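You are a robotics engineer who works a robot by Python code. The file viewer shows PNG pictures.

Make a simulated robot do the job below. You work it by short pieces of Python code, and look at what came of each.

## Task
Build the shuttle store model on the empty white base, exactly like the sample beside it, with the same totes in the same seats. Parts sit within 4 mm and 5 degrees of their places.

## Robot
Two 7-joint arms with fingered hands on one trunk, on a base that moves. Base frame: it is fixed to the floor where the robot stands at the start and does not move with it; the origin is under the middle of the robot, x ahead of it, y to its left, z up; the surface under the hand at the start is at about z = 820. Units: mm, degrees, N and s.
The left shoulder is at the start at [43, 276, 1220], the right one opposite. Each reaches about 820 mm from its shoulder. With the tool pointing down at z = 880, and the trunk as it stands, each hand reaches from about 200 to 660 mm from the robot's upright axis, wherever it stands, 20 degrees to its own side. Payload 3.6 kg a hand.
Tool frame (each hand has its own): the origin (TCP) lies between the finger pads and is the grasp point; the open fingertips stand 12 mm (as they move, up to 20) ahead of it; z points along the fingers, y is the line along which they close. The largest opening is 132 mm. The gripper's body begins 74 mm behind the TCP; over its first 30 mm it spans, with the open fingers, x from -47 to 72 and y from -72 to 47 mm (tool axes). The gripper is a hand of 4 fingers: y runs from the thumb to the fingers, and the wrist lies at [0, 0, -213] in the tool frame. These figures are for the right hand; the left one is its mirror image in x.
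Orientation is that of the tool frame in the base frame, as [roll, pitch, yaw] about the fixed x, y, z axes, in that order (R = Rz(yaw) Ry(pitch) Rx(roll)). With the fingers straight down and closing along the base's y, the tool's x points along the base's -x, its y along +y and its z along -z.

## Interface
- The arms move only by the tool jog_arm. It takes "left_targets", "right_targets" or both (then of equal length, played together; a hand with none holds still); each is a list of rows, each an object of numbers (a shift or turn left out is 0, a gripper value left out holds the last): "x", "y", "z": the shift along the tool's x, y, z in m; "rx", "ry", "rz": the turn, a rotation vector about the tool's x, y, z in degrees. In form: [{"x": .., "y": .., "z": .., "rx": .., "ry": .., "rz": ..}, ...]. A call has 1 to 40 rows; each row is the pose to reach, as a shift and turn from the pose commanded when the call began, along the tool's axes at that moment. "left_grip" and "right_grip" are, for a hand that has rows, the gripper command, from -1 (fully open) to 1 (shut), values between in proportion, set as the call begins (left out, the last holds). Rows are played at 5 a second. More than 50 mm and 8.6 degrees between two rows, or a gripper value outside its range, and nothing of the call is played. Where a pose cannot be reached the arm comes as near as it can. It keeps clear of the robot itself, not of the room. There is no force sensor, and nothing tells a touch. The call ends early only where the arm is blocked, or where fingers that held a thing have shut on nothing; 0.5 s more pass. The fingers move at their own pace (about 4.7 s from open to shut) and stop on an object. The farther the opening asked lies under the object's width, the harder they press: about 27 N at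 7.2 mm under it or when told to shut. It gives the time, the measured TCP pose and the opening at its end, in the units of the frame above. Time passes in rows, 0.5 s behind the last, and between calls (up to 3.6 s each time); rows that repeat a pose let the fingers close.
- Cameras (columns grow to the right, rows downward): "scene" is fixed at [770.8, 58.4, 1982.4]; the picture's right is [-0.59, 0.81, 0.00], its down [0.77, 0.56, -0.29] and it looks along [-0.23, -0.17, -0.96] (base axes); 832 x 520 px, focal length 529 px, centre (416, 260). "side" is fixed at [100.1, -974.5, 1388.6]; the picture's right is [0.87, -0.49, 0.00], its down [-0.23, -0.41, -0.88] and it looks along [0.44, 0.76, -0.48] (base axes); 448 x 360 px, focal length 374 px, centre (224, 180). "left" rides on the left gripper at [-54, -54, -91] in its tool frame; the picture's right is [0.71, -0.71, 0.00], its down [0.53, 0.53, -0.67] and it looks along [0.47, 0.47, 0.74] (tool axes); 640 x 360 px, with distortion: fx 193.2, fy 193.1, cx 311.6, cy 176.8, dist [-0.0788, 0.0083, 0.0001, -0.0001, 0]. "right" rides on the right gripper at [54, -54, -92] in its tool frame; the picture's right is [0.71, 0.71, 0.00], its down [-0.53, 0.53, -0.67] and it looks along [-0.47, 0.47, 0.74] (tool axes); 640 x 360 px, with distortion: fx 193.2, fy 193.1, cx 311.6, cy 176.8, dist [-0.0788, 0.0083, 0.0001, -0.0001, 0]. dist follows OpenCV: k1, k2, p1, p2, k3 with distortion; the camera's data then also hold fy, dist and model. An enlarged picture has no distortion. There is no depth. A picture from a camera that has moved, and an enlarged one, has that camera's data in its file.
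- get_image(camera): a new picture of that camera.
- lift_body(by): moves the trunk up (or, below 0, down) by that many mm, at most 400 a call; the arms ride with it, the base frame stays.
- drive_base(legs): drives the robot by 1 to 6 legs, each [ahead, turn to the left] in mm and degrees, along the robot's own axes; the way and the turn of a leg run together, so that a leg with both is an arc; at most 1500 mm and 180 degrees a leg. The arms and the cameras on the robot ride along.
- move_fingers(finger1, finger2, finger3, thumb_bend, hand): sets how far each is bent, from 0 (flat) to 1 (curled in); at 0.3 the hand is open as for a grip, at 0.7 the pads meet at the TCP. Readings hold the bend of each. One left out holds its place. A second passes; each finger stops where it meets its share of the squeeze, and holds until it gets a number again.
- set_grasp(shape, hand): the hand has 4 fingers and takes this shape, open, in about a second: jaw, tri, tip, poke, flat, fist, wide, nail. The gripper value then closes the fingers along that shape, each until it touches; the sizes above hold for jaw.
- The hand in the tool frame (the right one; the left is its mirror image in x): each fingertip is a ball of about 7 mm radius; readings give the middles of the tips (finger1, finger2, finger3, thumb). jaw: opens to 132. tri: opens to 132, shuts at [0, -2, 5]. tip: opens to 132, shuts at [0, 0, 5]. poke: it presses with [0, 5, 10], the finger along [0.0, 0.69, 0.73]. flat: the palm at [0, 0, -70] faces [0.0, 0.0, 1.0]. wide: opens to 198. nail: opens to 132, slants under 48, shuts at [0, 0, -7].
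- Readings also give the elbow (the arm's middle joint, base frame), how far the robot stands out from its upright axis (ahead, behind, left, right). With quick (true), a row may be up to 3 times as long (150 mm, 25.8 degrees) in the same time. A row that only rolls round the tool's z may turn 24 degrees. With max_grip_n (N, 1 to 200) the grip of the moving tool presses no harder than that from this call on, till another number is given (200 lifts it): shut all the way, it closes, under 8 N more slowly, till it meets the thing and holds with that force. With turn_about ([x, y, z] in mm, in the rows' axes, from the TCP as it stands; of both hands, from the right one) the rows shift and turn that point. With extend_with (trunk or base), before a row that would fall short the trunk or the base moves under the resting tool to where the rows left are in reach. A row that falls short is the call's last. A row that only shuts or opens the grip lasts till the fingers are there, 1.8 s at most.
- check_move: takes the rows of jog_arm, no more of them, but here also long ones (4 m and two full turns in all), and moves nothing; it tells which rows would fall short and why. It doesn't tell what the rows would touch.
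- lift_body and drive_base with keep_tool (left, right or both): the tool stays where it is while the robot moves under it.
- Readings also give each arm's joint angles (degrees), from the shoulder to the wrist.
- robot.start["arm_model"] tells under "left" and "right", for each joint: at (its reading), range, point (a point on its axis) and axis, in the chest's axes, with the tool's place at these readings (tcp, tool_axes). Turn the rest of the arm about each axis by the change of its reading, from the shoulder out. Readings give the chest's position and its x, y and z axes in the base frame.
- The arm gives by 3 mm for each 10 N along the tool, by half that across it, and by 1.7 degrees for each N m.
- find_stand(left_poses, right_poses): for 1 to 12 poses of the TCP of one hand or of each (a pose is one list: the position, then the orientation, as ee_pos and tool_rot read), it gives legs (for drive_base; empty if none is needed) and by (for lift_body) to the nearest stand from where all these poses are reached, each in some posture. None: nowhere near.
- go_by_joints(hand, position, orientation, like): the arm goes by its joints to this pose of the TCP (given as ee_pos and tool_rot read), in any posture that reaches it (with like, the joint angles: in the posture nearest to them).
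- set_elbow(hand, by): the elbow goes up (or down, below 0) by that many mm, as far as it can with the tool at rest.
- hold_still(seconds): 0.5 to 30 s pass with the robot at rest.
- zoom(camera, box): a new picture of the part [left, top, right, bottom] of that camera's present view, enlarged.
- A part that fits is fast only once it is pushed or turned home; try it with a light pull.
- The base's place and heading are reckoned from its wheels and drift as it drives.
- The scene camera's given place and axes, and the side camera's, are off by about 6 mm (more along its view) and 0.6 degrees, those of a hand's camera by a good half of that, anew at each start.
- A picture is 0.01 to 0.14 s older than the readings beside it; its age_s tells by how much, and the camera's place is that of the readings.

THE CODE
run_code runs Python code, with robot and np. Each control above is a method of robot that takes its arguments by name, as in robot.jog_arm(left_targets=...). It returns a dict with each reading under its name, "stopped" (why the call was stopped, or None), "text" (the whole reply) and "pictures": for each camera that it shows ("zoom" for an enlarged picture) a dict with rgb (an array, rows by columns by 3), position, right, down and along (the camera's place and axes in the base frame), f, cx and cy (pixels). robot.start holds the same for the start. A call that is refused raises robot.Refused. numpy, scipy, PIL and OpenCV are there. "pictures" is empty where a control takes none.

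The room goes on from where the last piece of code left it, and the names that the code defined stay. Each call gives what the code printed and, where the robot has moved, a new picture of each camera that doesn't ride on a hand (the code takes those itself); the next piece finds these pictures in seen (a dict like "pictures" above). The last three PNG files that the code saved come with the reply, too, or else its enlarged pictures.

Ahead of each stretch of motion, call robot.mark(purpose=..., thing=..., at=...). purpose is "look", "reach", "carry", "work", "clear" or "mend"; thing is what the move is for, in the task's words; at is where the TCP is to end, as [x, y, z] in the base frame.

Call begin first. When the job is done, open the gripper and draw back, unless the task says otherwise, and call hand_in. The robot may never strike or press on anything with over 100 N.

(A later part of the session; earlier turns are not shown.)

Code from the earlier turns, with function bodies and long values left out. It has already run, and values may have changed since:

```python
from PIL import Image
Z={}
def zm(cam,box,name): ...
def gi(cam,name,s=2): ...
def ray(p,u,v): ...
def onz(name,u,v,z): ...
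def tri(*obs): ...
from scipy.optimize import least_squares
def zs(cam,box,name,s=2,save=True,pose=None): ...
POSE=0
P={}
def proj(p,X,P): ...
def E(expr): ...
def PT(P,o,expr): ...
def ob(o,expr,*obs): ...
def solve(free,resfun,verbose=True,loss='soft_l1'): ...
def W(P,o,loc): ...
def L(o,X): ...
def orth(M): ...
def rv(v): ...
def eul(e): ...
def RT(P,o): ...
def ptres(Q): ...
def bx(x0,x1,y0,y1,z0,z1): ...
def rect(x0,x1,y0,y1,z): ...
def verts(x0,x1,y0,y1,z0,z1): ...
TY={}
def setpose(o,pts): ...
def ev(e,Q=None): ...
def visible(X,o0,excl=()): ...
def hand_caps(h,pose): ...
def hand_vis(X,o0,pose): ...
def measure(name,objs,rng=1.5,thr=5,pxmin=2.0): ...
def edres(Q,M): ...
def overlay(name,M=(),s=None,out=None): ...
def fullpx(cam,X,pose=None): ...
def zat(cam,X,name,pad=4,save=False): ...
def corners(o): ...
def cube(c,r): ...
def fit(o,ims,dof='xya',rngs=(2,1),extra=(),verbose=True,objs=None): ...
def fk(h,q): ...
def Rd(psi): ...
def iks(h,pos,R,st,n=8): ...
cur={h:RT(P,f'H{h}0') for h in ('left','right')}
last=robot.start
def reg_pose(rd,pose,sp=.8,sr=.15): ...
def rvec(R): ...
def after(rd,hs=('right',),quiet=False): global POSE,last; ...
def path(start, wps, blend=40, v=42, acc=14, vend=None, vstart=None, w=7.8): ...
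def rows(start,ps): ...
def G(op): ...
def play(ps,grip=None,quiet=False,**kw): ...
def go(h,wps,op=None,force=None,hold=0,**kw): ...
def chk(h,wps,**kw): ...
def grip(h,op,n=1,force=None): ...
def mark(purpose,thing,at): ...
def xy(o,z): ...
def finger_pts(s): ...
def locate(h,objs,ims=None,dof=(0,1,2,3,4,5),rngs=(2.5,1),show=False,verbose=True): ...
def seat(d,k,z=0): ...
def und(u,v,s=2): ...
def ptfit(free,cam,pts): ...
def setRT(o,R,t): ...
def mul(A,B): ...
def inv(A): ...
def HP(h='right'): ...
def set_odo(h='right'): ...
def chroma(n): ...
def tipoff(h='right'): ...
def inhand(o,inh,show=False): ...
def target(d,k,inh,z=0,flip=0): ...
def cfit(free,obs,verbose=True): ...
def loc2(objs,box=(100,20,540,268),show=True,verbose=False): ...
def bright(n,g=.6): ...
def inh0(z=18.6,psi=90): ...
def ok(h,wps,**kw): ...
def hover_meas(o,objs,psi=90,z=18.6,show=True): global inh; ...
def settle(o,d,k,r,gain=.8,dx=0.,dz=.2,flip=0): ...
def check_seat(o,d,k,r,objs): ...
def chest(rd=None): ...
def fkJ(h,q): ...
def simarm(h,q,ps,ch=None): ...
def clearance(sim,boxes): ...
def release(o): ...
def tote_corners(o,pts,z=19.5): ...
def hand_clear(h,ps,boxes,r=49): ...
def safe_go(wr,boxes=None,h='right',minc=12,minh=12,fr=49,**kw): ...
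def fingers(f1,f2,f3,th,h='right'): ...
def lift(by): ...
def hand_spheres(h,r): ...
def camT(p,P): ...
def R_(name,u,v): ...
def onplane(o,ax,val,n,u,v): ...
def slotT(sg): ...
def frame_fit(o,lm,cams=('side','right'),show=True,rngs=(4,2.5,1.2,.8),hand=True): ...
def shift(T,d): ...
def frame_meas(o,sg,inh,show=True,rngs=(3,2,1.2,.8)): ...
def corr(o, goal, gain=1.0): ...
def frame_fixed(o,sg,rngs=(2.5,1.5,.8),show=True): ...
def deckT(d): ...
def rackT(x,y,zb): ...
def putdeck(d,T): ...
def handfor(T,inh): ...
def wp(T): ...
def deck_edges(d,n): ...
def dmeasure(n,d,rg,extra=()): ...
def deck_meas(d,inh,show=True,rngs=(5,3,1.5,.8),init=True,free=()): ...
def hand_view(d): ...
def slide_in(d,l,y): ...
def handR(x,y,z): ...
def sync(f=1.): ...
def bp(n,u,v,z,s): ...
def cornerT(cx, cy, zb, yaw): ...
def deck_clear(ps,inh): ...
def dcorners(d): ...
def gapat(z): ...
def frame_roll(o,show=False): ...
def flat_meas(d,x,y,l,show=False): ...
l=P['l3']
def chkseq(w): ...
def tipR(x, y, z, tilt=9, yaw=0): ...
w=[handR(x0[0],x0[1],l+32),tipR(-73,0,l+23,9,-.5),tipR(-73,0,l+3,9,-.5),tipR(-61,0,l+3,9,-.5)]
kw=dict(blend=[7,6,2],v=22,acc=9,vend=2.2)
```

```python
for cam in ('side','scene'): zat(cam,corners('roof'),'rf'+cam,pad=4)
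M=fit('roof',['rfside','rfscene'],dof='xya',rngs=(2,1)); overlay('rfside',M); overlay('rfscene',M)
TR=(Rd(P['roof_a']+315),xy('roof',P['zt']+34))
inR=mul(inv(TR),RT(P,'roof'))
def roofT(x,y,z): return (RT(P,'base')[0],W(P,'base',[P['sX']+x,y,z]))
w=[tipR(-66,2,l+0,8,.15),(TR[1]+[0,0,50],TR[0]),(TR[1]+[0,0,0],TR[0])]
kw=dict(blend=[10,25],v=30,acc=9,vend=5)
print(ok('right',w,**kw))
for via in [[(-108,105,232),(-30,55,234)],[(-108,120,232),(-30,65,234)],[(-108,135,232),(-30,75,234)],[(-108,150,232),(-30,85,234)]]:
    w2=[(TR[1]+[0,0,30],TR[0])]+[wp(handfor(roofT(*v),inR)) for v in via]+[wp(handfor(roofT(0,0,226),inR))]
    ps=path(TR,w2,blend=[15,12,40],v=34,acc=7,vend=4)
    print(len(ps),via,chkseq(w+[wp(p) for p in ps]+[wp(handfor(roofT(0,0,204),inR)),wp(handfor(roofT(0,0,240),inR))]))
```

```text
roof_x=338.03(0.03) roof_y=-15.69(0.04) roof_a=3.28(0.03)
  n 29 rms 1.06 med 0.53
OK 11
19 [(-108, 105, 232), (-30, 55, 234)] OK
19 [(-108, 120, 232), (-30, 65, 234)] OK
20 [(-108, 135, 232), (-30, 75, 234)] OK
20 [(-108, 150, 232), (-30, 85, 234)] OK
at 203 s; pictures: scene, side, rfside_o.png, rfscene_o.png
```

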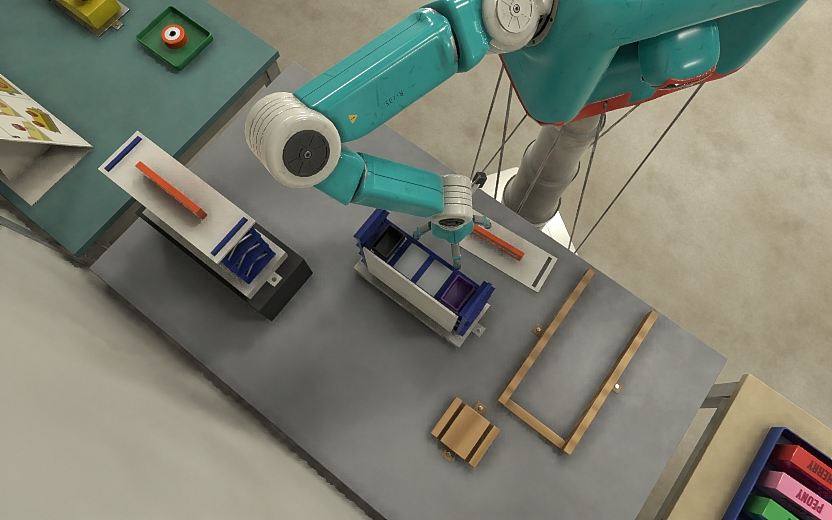

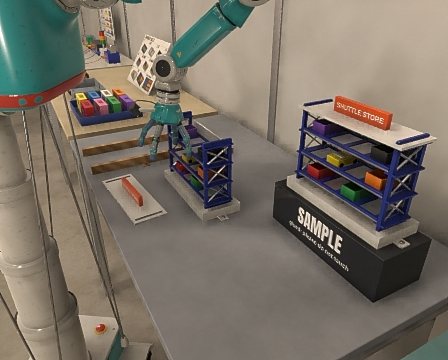

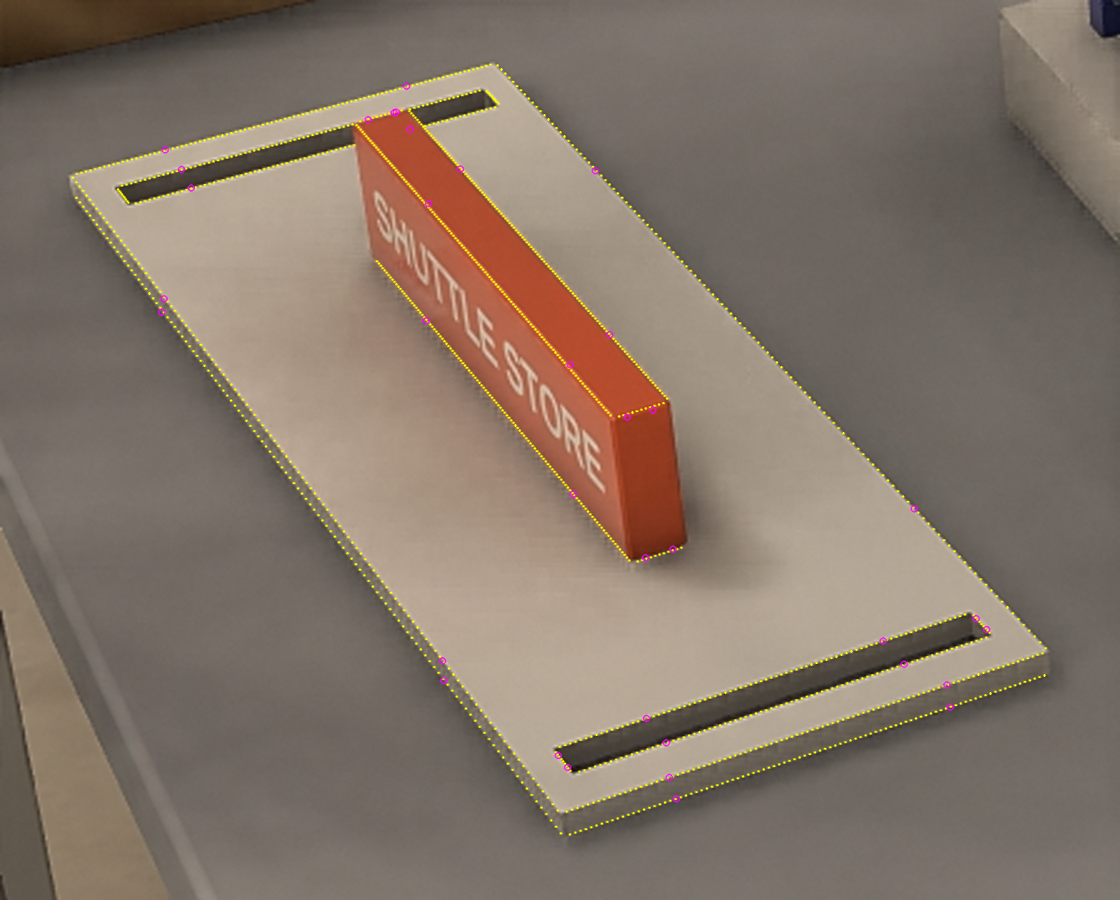

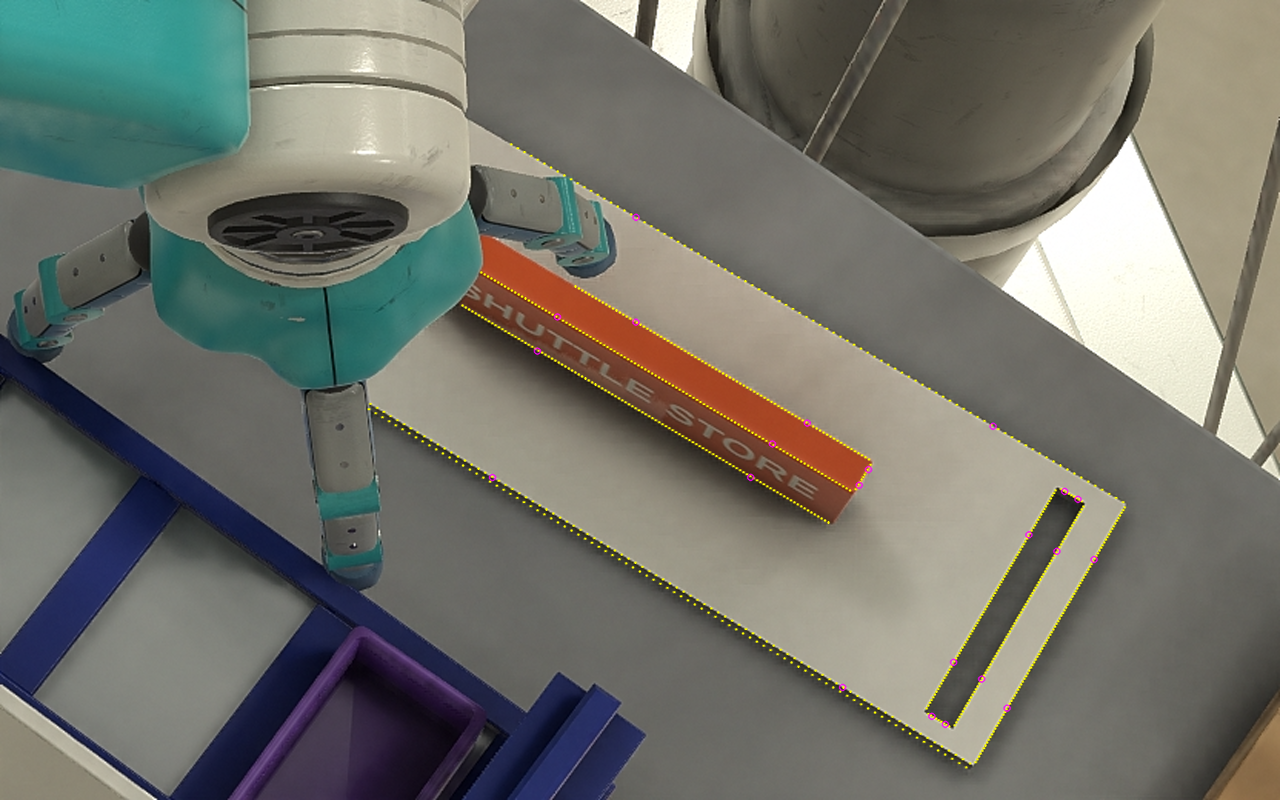

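```python
mark('reach','roof, by its sign',TR[1])
w=[tipR(-66,2,l+0,8,.15),(TR[1]+[0,0,52],TR[0]),(TR[1]+[0,0,9],TR[0])]
safe_go(w,op=44,fr=71,minh=8,blend=[10,22],v=26,acc=7,vend=4)
print(last['right_fingertips'])
M=loc2(['roof'],box=(60,0,580,290))
```

```text
check OK 13 (90, 'fB', 12, [550.0, -136.0, 1232.0]) (np.float64(50.6), 'fB', 3, 11)
[90] t=206.0 right at [340.3 -18.  862.5] err [ 2.2 -2.3 -0.7] [-0.62 -0.25 -0.  ] gap 44.6 elbow [547.4, -127.9, 1234.2] q [41, 49, -106, 119, -150, 63, -74]
[[29.9, 0.1, 5.2], [0.2, 28.4, 4.9], [-27.8, 0.1, 5.0], [-0.2, -28.6, 5.4]]
  true [338.38 -16.95 862.66] vs cmd [ 0.35 -1.27 -0.56] [-0.59 -0.15 -0.09]
at 206 s; pictures: scene, side, q90_o.png
```

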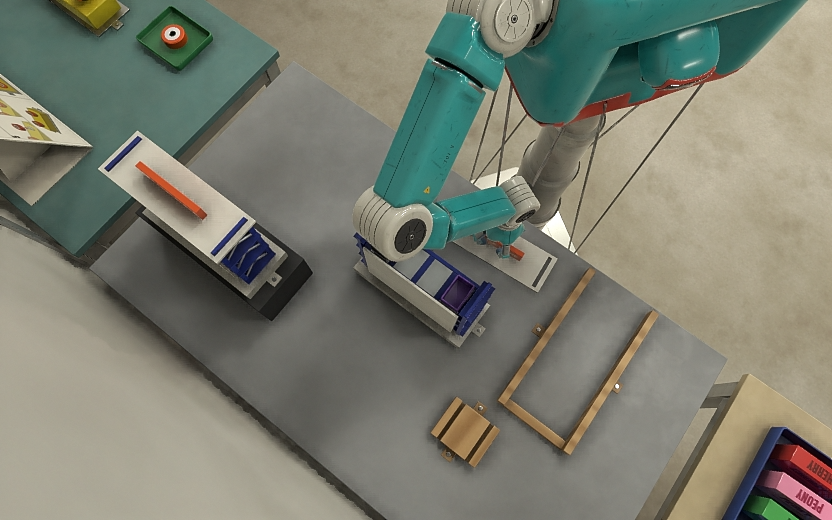

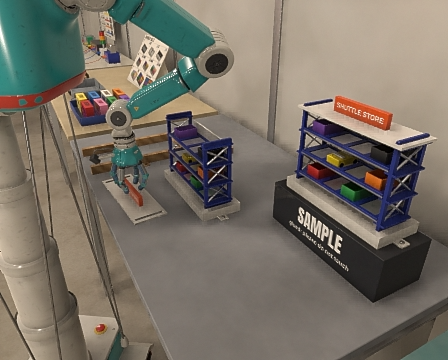

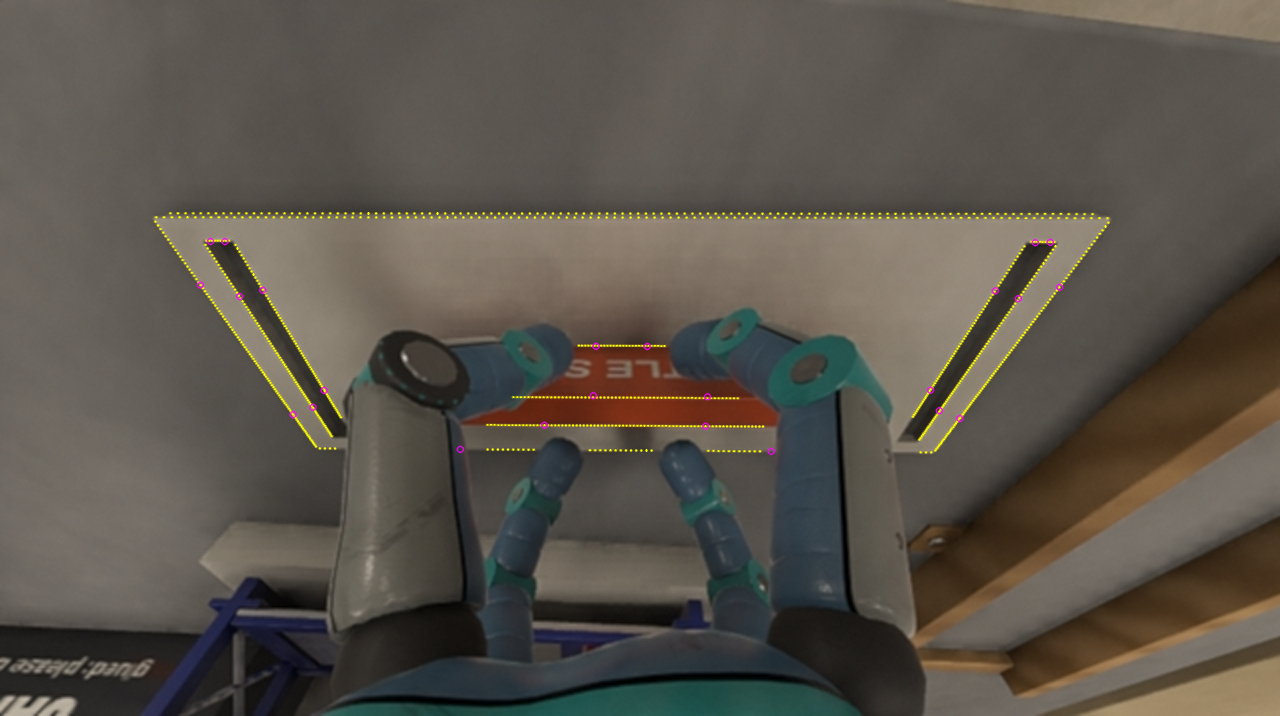

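```python
sync(.9)
TR=(Rd(P['roof_a']+315),xy('roof',P['zt']+29.5))
go('right',[wp(TR)],op=34,acc=4)
grip('right',6,n=3,force=25)
M=loc2(['roof'],box=(60,0,580,290))
for cam in ('side','scene'): zat(cam,corners('roof'),'rf'+cam,pad=4)
M=fit('roof',['rfside','rfscene'],dof='xya',rngs=(2,1)); overlay('rfside',M)
```

```text
[91] t=207.3 right at [338.  -18.3 851.1] err [-0.1 -2.6  1.4] [ 0.02 -0.28 -0.1 ] gap 32.5 elbow [545.7, -128.7, 1224.2] q [40, 48, -106, 116, -152, 61, -74]
[92] t=208.4 right at [338.1 -18.2 850.8] err [ 0.  -2.5  1.1] [ 0.02 -0.28 -0.1 ] gap 19.0 elbow [546.6, -132.4, 1223.7] q [40, 48, -106, 116, -152, 61, -74]
   tips [[14.3, 0.2, 3.7], [0.0, 13.9, 4.2], [-14.4, 0.4, 3.4], [-0.6, -13.4, 4.3]] [0.67, 0.66, 0.66, 0.65]
  true [334.65 -19.02 851.41] vs cmd [-3.37 -3.33  1.69] [-0.02 -0.57 -0.39]
roof_x=338.47(0.04) roof_y=-15.64(0.06) roof_a=3.48(0.03)
  n 21 rms 2.73 med 1.54
at 208 s; pictures: scene, side, q92_o.png, rfside_o.png
```

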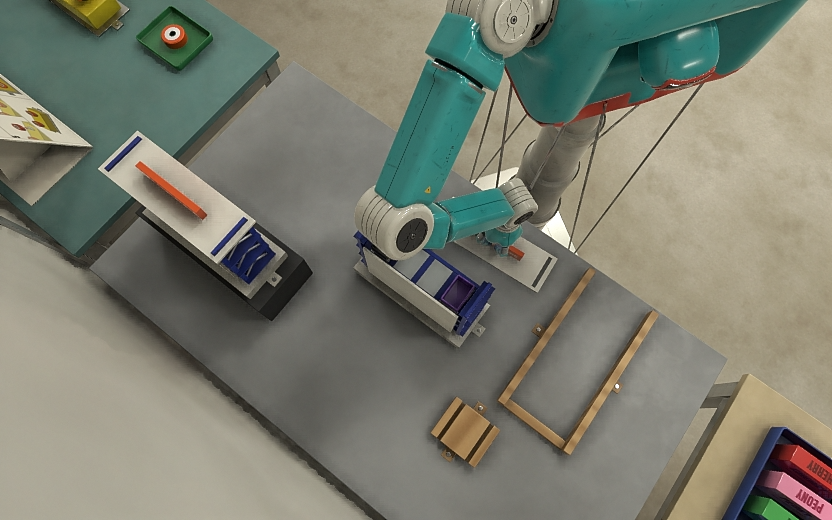

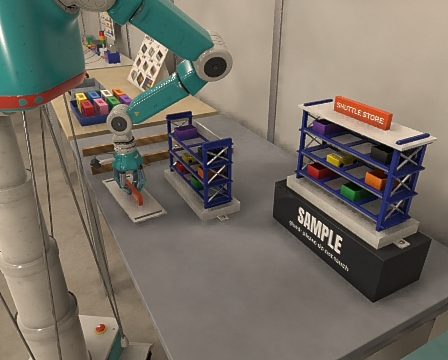

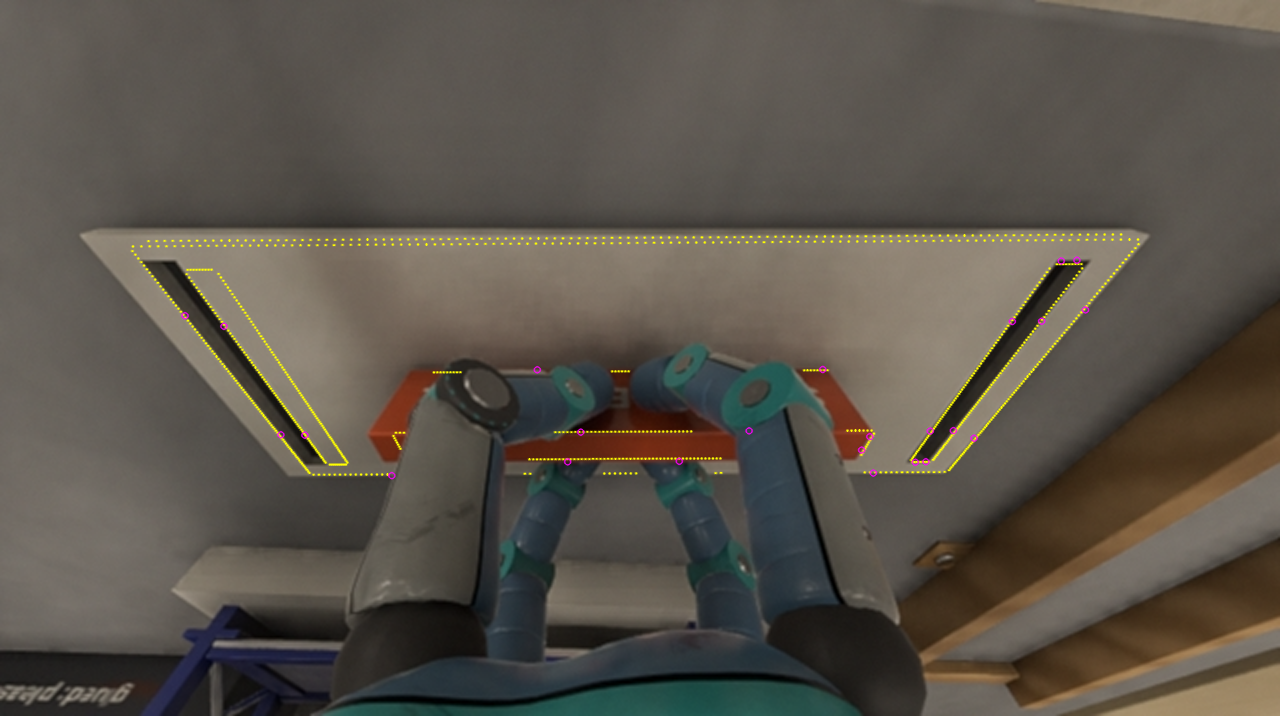

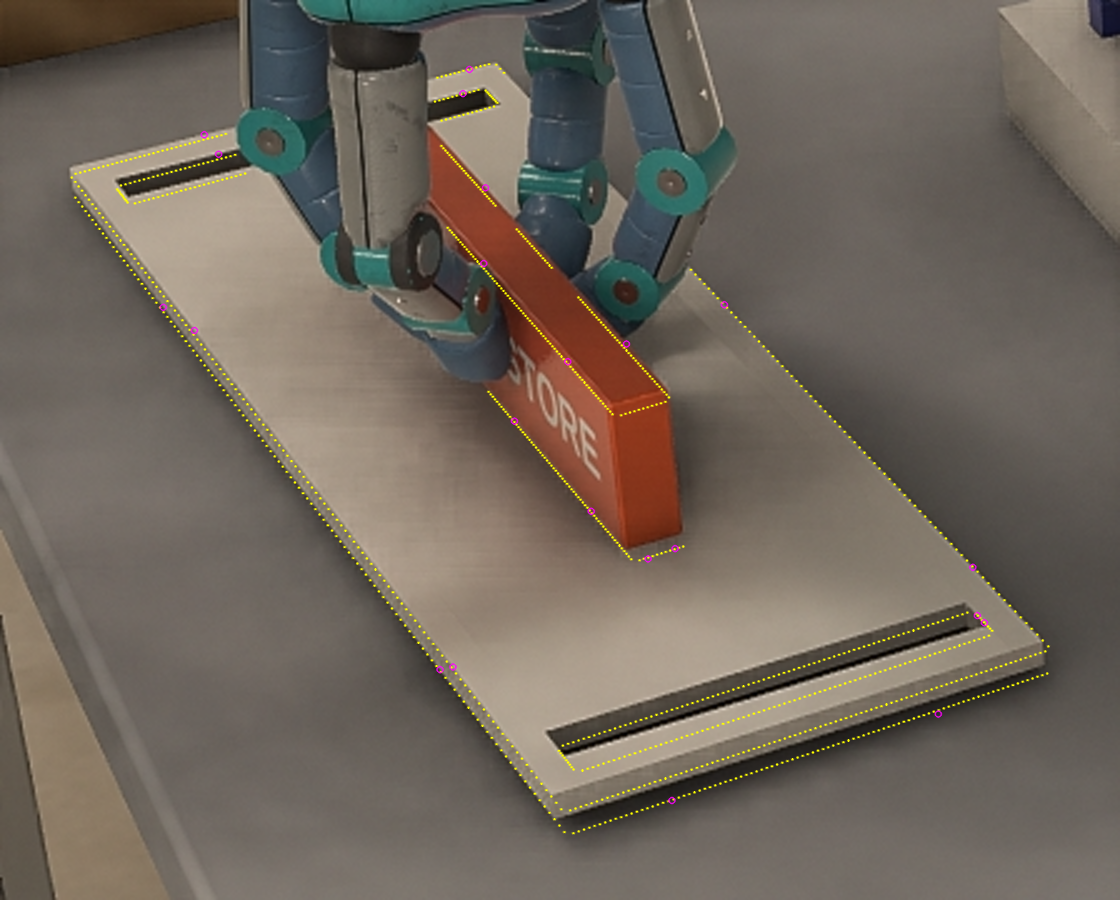

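```python
def roof_meas(rngs=(5,3,1.5,.8),show=True):
    ims=[]
    for cam in ('side','scene'):
        for sg in (1,-1):
            n=f'rf{cam}{sg}_{POSE}'; zat(cam,cube(W(P,'roof',[0,sg*85,12]),[52,62,24]),n,pad=2); ims.append(n)
    M=fit('roof',ims,dof='xyzrpa',rngs=rngs,verbose=False)
    e=mul(inv(roofT(0,0,0)),RT(P,'roof')); print('  roof in rack',e[1].round(2),rvec(e[0]).round(2),'n',len(M),'med',np.median(abs(edres(P,M))).round(2))
    if show:
        for n in ims[1:3]: overlay(n,M)
    return e
R,t=RT(P,'roof'); setRT('roof',R,t+[-.5,0,2.2])
e=roof_meas()
for i in range(6): P[f'Hright{POSE}_{i}']=P[f'Hright90_{i}']
M=loc2(['roof'],box=(60,0,580,290))
print(mul(inv(HP()),RT(P,'roof')))
```

```text
roof in rack [-184.26   69.55    2.01] [-0.56  0.85  4.4 ] n 47 med 0.75
  true [337.78 -15.52 849.25] vs cmd [-0.25  0.17 -0.47] [ 0.08 -0.3  -0.15]
(array([[-0.71,  0.7 , -0.01],
       [ 0.7 ,  0.71,  0.02],
       [ 0.02,  0.01, -1.  ]]), array([-0.05, -0.31, 27.02]))
at 208 s; pictures: rfside-1_92_o.png, rfscene1_92_o.png, q92_o.png
```

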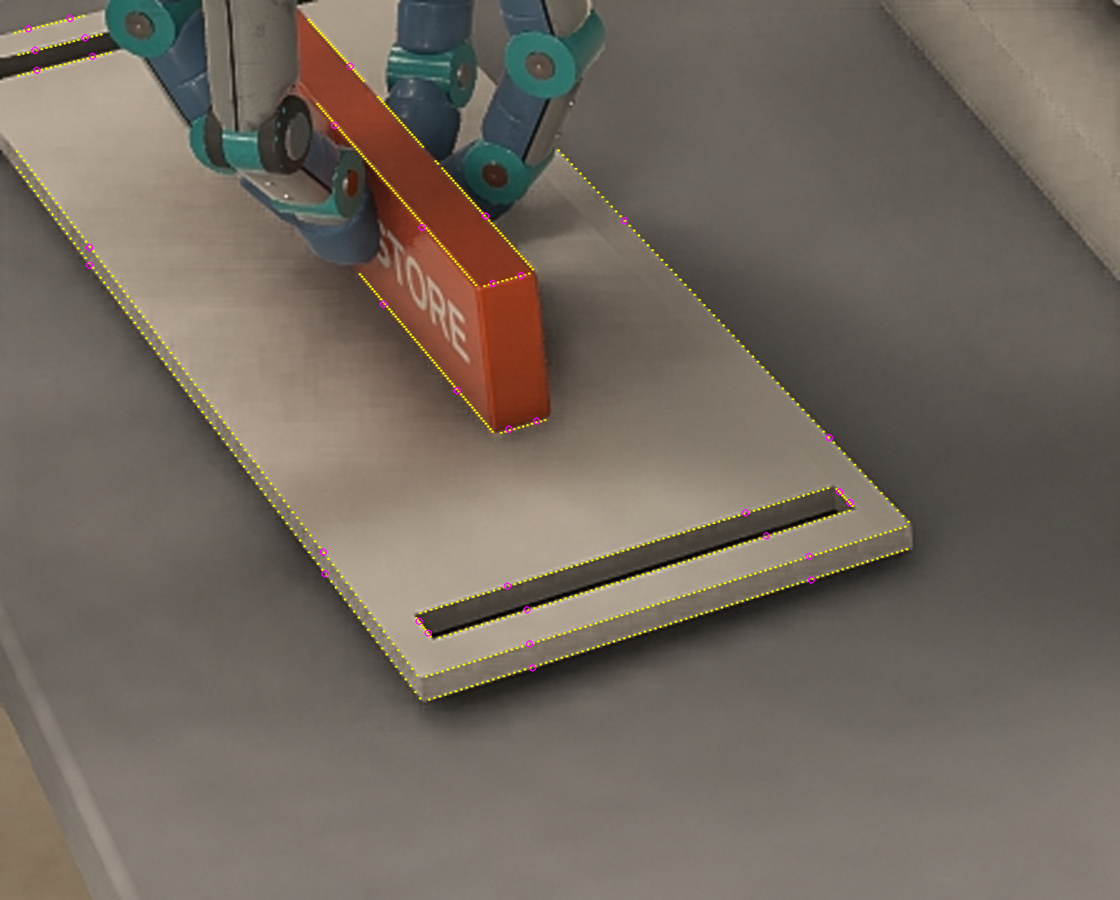

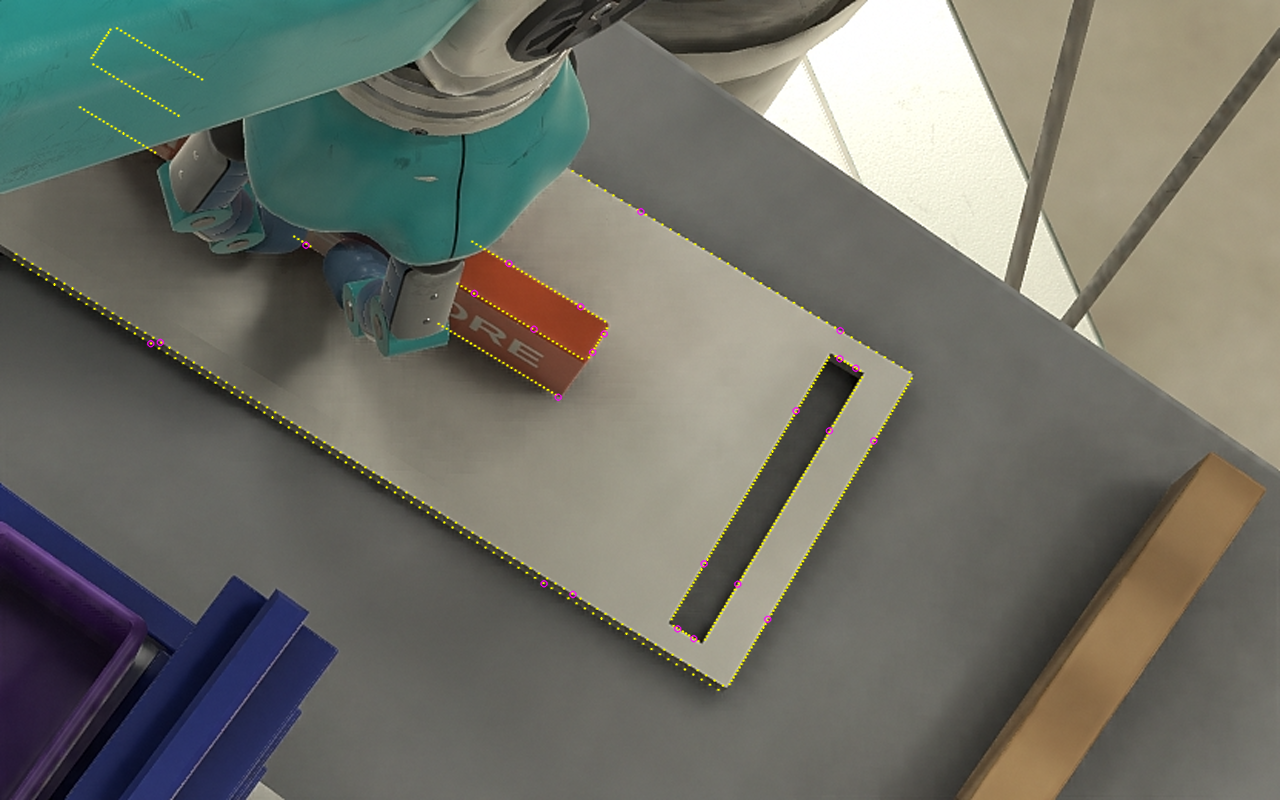

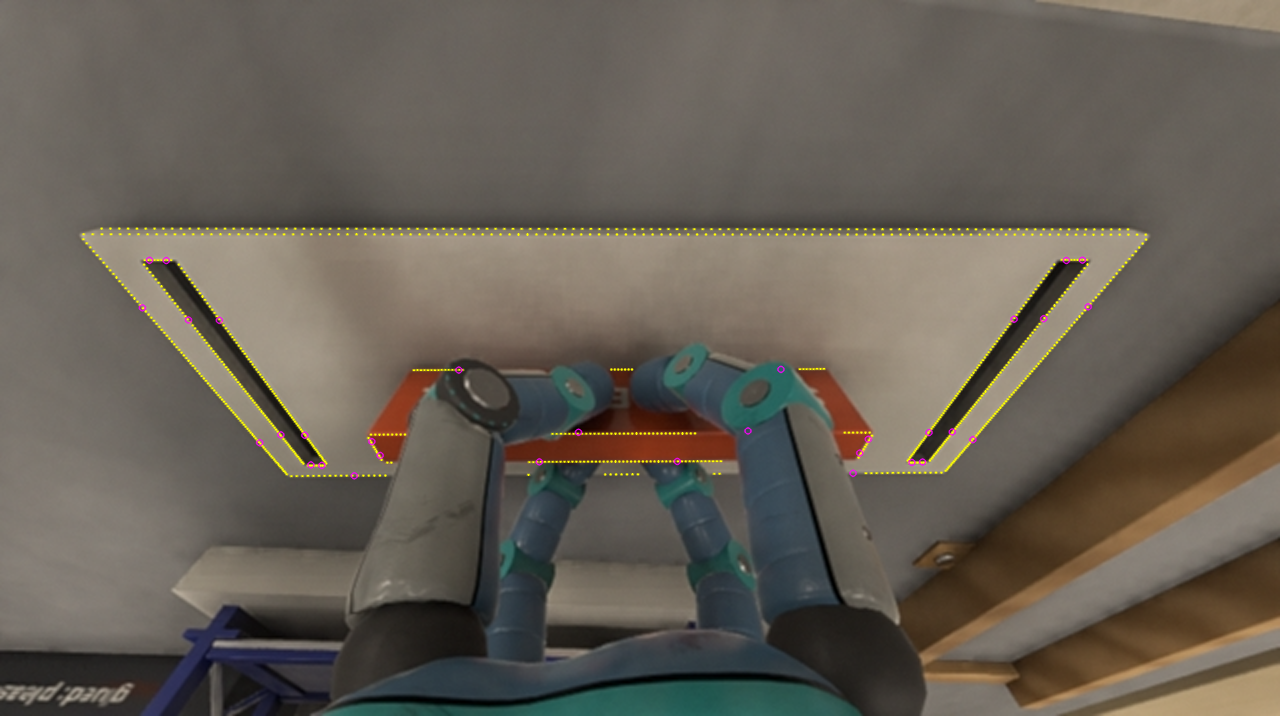

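```python
frame_roll('fA');frame_roll('fB')
def tops():
    R0,t0=roofT(0,0,0); T={o:(W(P,o,[0,0,215])-t0)@R0 for o in ('fA','fB')}; print('  tops',{k:v.round(2).tolist() for k,v in T.items()}); return T
T=tops()
inR=mul(inv(cur['right']),RT(P,'roof'))
c=(T['fA']+T['fB'])/2
w=[(cur['right'][1]+[0,0,30],cur['right'][0])]+[wp(handfor(roofT(*v),inR)) for v in [(-114,118,237),(-30,62,238),(c[0],c[1],227)]]
kw=dict(blend=[15,16,40],v=32,acc=7,vend=4)
ps=path(cur['right'],w,**kw)
print(np.array([mul(inv(roofT(0,0,0)),mul(p,inR))[1] for p in ps]).round(0).tolist())
mark('carry','roof',handfor(roofT(c[0],c[1],204.5),inR)[1])
safe_go(w,fr=14,minh=8,**kw)
setRT('roof',*mul(cur['right'],inR)); e=roof_meas(rngs=(6,4,2.5,1.5,.8))
def slots():
    R0,t0=roofT(0,0,0); print('  slots',[((W(P,'roof',[0,sg*125,0])-t0)@R0).round(2).tolist() for sg in (-1,1)])
slots()
```

```text
fA_r=-0.11(0.03) fA_p=0.10(0.03)
  n 29 rms 1.33 med 0.69
fB_r=0.37(0.02) fB_p=0.24(0.02)
  n 21 rms 0.76 med 0.43
  tops {'fA': [0.67, -124.42, 215.06], 'fB': [0.04, 123.45, 215.11]}
[[-184.0, 70.0, 6.0], [-184.0, 70.0, 16.0], [-183.0, 70.0, 32.0], [-177.0, 75.0, 54.0], [-168.0, 81.0, 81.0], [-158.0, 88.0, 109.0], [-148.0, 94.0, 137.0], [-139.0, 101.0, 165.0], [-129.0, 108.0, 193.0], [-119.0, 114.0, 222.0], [-98.0, 107.0, 237.0], [-73.0, 91.0, 237.0], [-50.0, 75.0, 238.0], [-33.0, 58.0, 236.0], [-21.0, 42.0, 234.0], [-13.0, 27.0, 232.0], [-7.0, 15.0, 230.0], [-3.0, 7.0, 228.0], [-1.0, 2.0, 227.0], [0.0, -0.0, 227.0]]
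  check OK 20 (86, 'fB', 0, [548.0, -135.0, 1227.0]) (np.float64(40.3), 'fB', 11, 12)
[93] t=212.8 right at [ 522.8  -93.5 1076.1] err [ 2.4 -2.9  1.4] [0.26 0.23 0.1 ] gap 19.0 elbow [548.6, -302.5, 1481.6] q [78, 106, -119, 139, -113, 50, -118]
  roof in rack [  0.63  -0.27 227.55] [-0.07  0.78  0.21] n 50 med 0.51
  slots [[1.1, -125.27, 227.7], [0.17, 124.73, 227.4]]
at 213 s; pictures: scene, side, rfside-1_93_o.png, rfscene1_93_o.png
```

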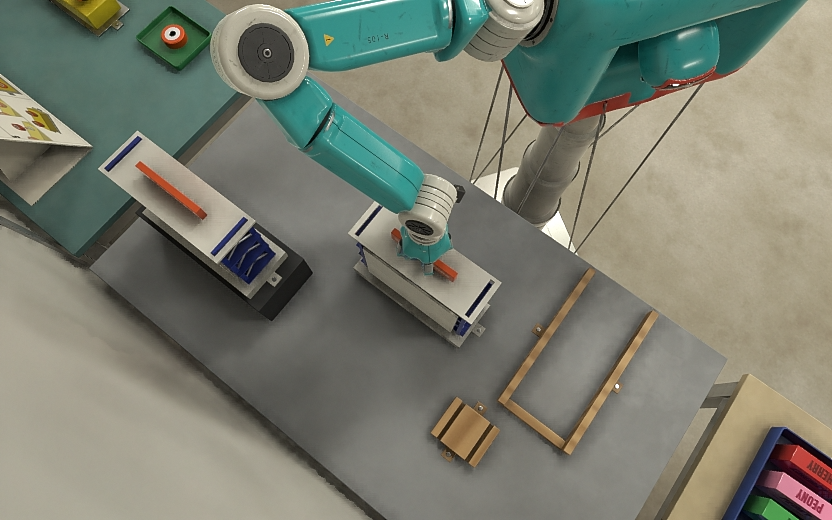

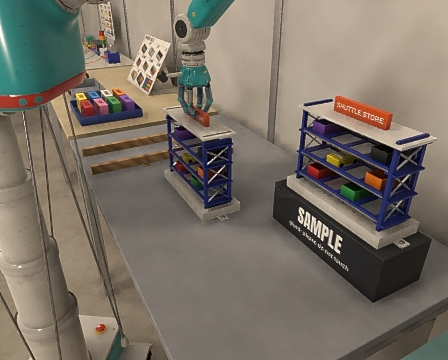

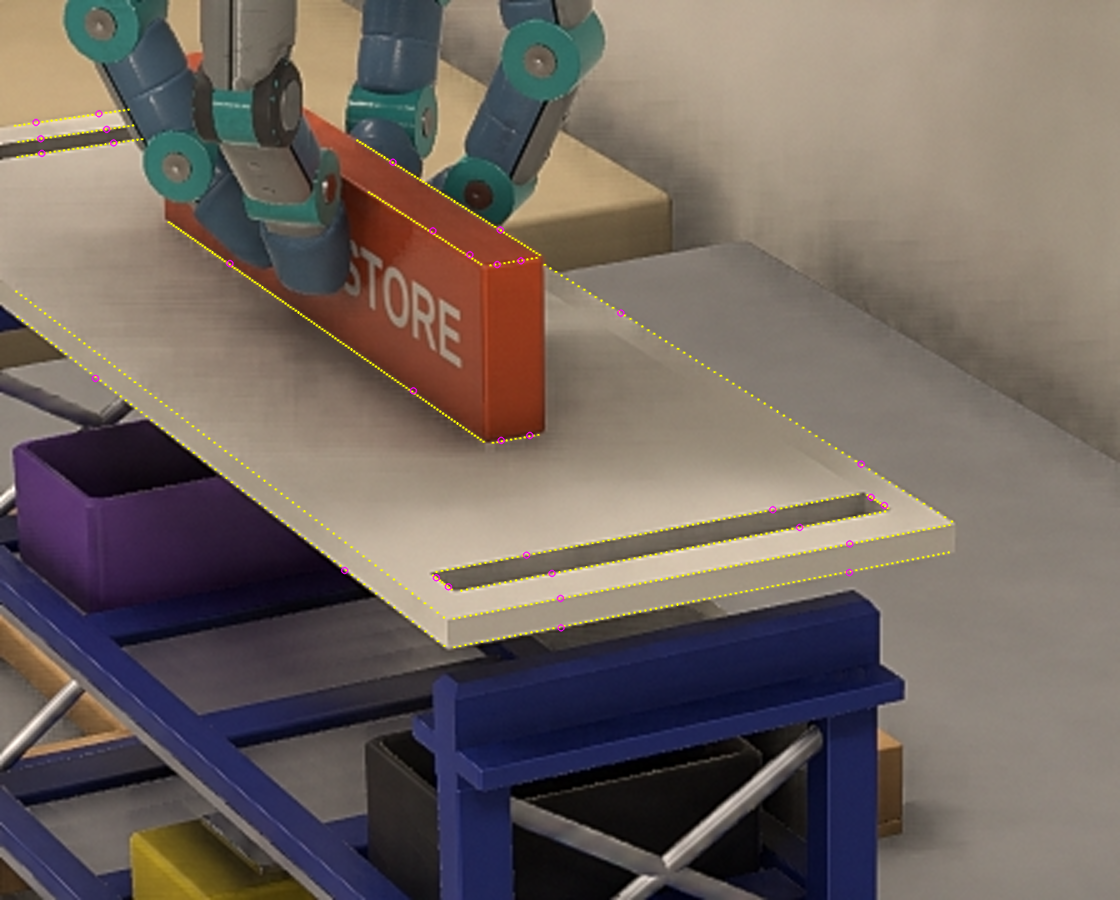

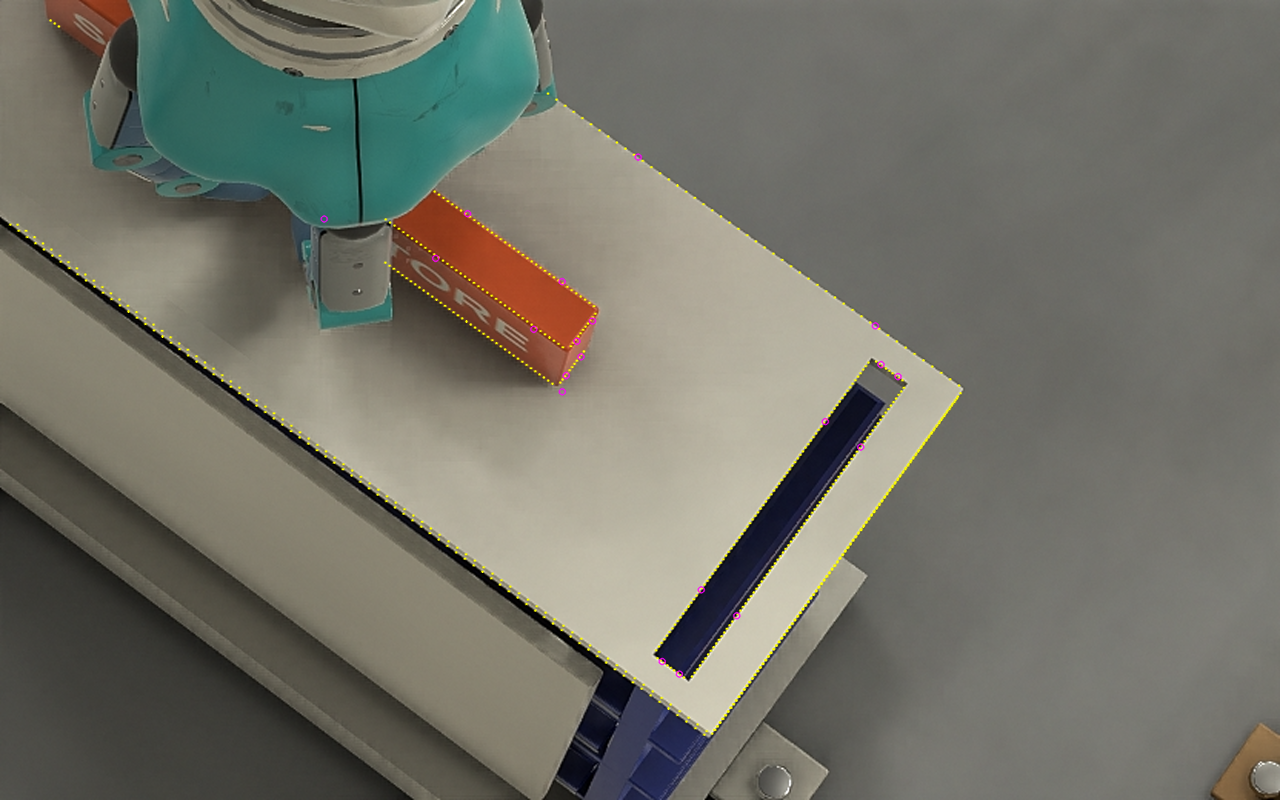

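```python
def roofG(z,dx=0,dy=0):
    R,t=roofT(c[0]+dx,c[1]+dy,z); return (R@rv(np.array([0,.15,np.degrees((T['fA'][0]-T['fB'][0])/250)])),t)
G1=roofG(218.8)
go('right',[wp(corr('roof',G1))],v=4,acc=2.5,vend=1.2)
setRT('roof',*G1); e=roof_meas(rngs=(4,2.5,1.5,.8),show=False); slots()
frame_roll('fA');frame_roll('fB'); T=tops()
zat('scene',cube(W(P,'roof',[0,125,0]),[42,6,3]),'sB',save=True); zat('scene',cube(W(P,'roof',[0,-125,0]),[42,6,3]),'sA',save=True); _=zat('side',cube(W(P,'roof',[0,-125,0]),[42,6,3]),'cA',save=True)
```

```text
[94] t=214.2 right at [ 521.6  -92.8 1065.6] err [ 1.8 -2.  -0.3] [0.05 0.17 0.17] gap 19.0 elbow [552.1, -294.5, 1477.3] q [77, 104, -120, 138, -116, 49, -115]
  roof in rack [  0.15  -1.   217.86] [-0.26  0.02  0.14] n 51 med 0.53
  slots [[0.45, -126.0, 218.43], [-0.15, 124.0, 217.3]]
fA_r=-0.10(0.03) fA_p=0.10(0.03)
  n 29 rms 1.33 med 0.54
fB_r=0.33(0.03) fB_p=0.23(0.03)
  n 16 rms 1.22 med 0.55
  tops {'fA': [0.65, -124.46, 215.06], 'fB': [-0.01, 123.6, 215.11]}
at 214 s; pictures: scene, side, sB.png, sA.png, cA.png
```

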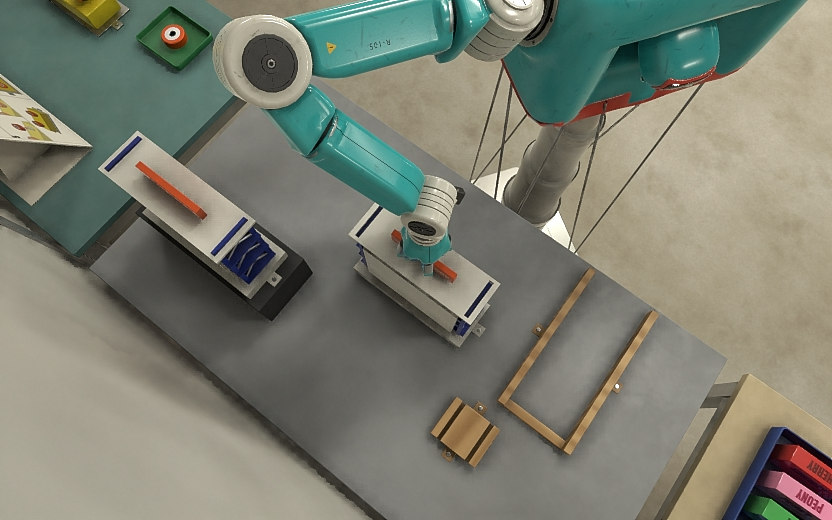

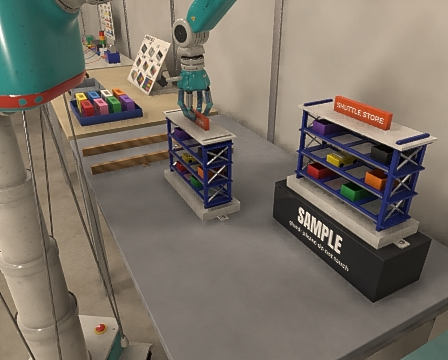

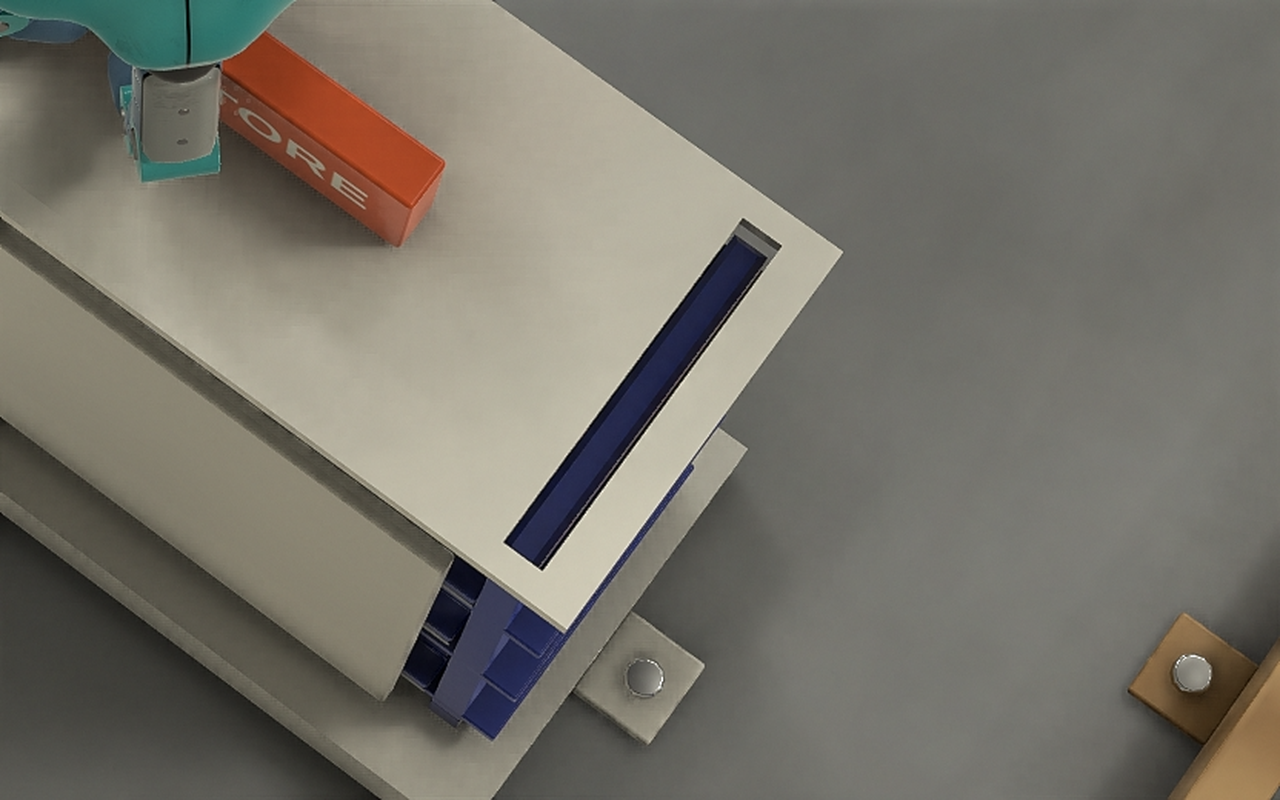

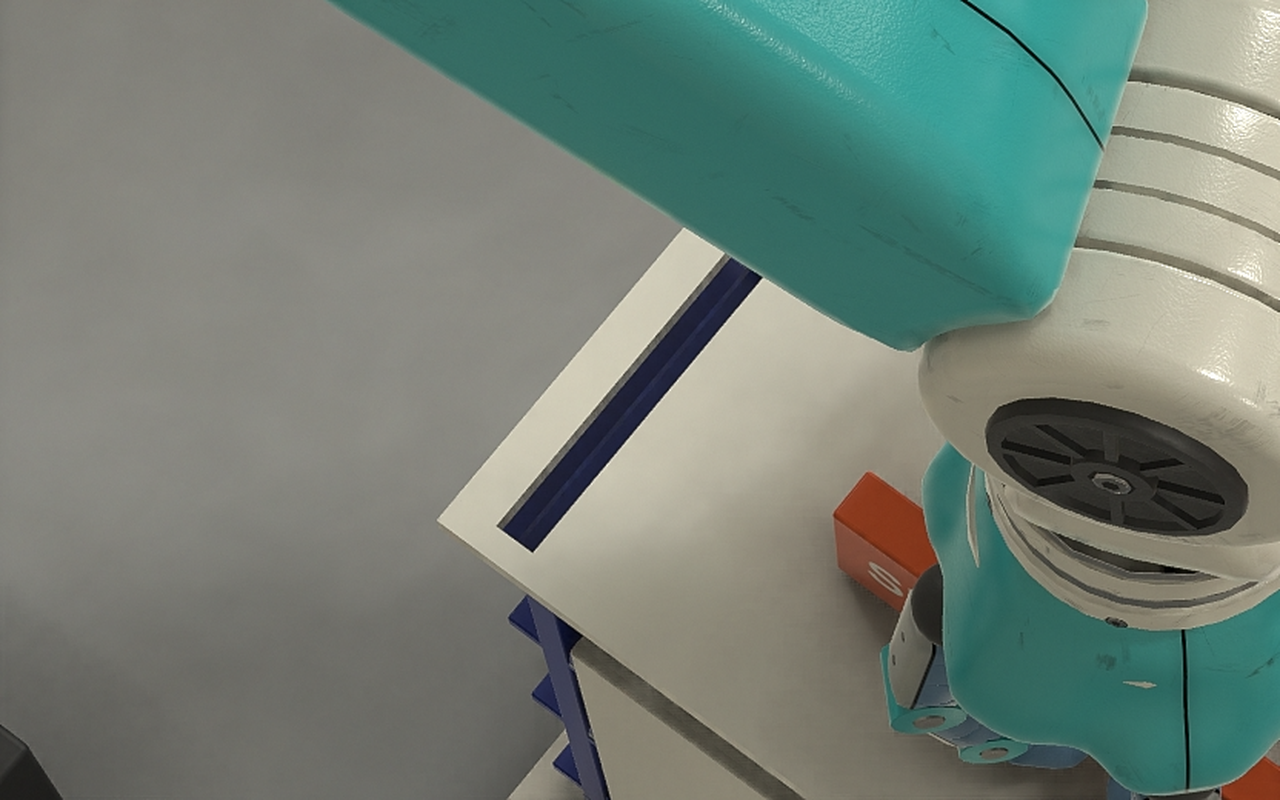

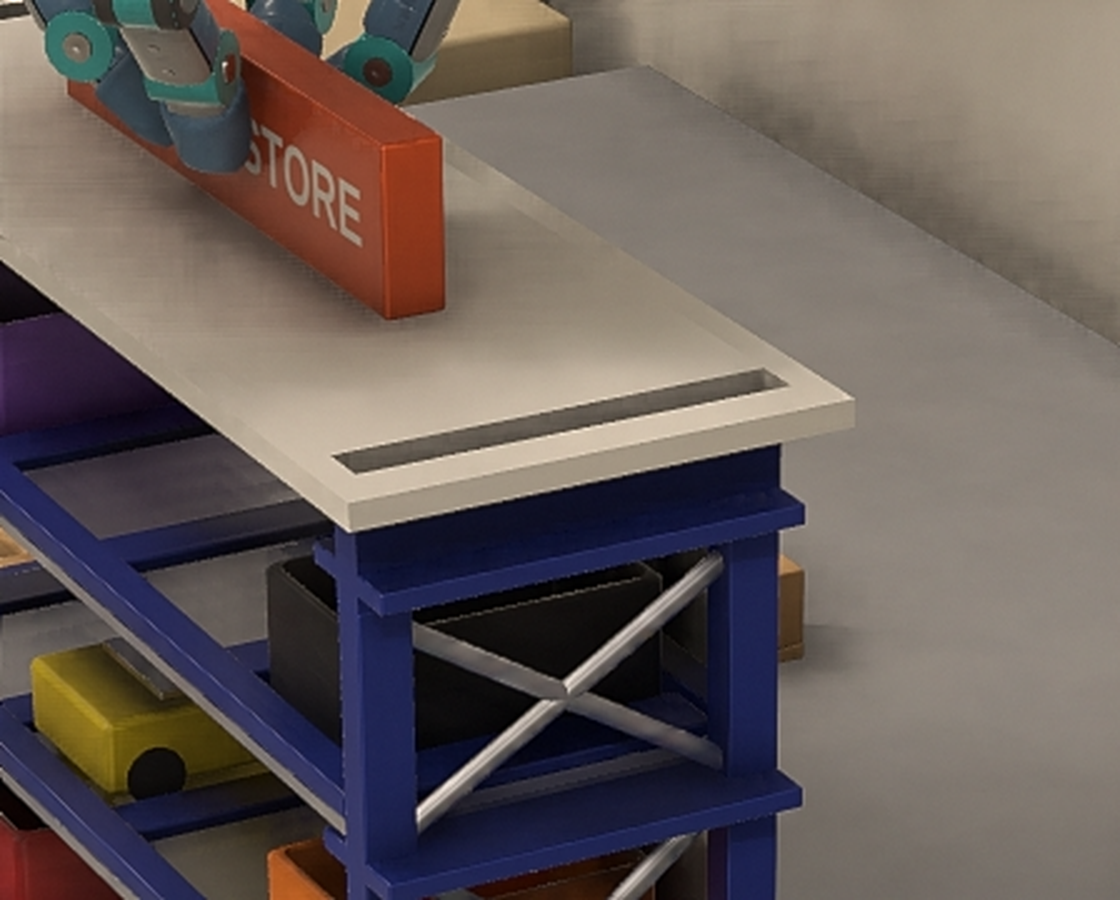

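```python
def bpr(n,u,v,z):
    p=Z[n]; R0,t0=roofT(0,0,0); f=lambda x: proj(p,np.array([t0+R0@[x[0],x[1],z]]),P)[0]-np.array([u,v])/p['s']
    return least_squares(f,[0,100]).x.round(2)
im=Image.open('sB.png').crop((700,200,820,290)).resize((1200,900),Image.BICUBIC); im=Image.fromarray((255*(np.array(im)/255.)**.6).astype('uint8')); im.save('crop1.png')
im=Image.open('sB.png').crop((420,520,580,640)).resize((1200,900),Image.BICUBIC); im=Image.fromarray((255*(np.array(im)/255.)**.6).astype('uint8')); im.save('crop2.png')
print([bpr('sB',u,v,216.5) for u,v in [(738,237),(764,256)]],[bpr('sB',u,v,222.2) for u,v in [(743,218),(781,246),(504,542),(543,569)]])
_=zat('side',cube(W(P,'roof',[0,125,-10]),[42,6,3]),'cB',save=True)
```

```text
[array([-38.79, 120.45]), array([-38.73, 126.77])] [array([-40.86, 119.22]), array([-40.73, 128.44]), array([ 40.37, 119.57]), array([ 40.08, 128.64])]
at 214 s; pictures: crop1.png, crop2.png, cB.png
```

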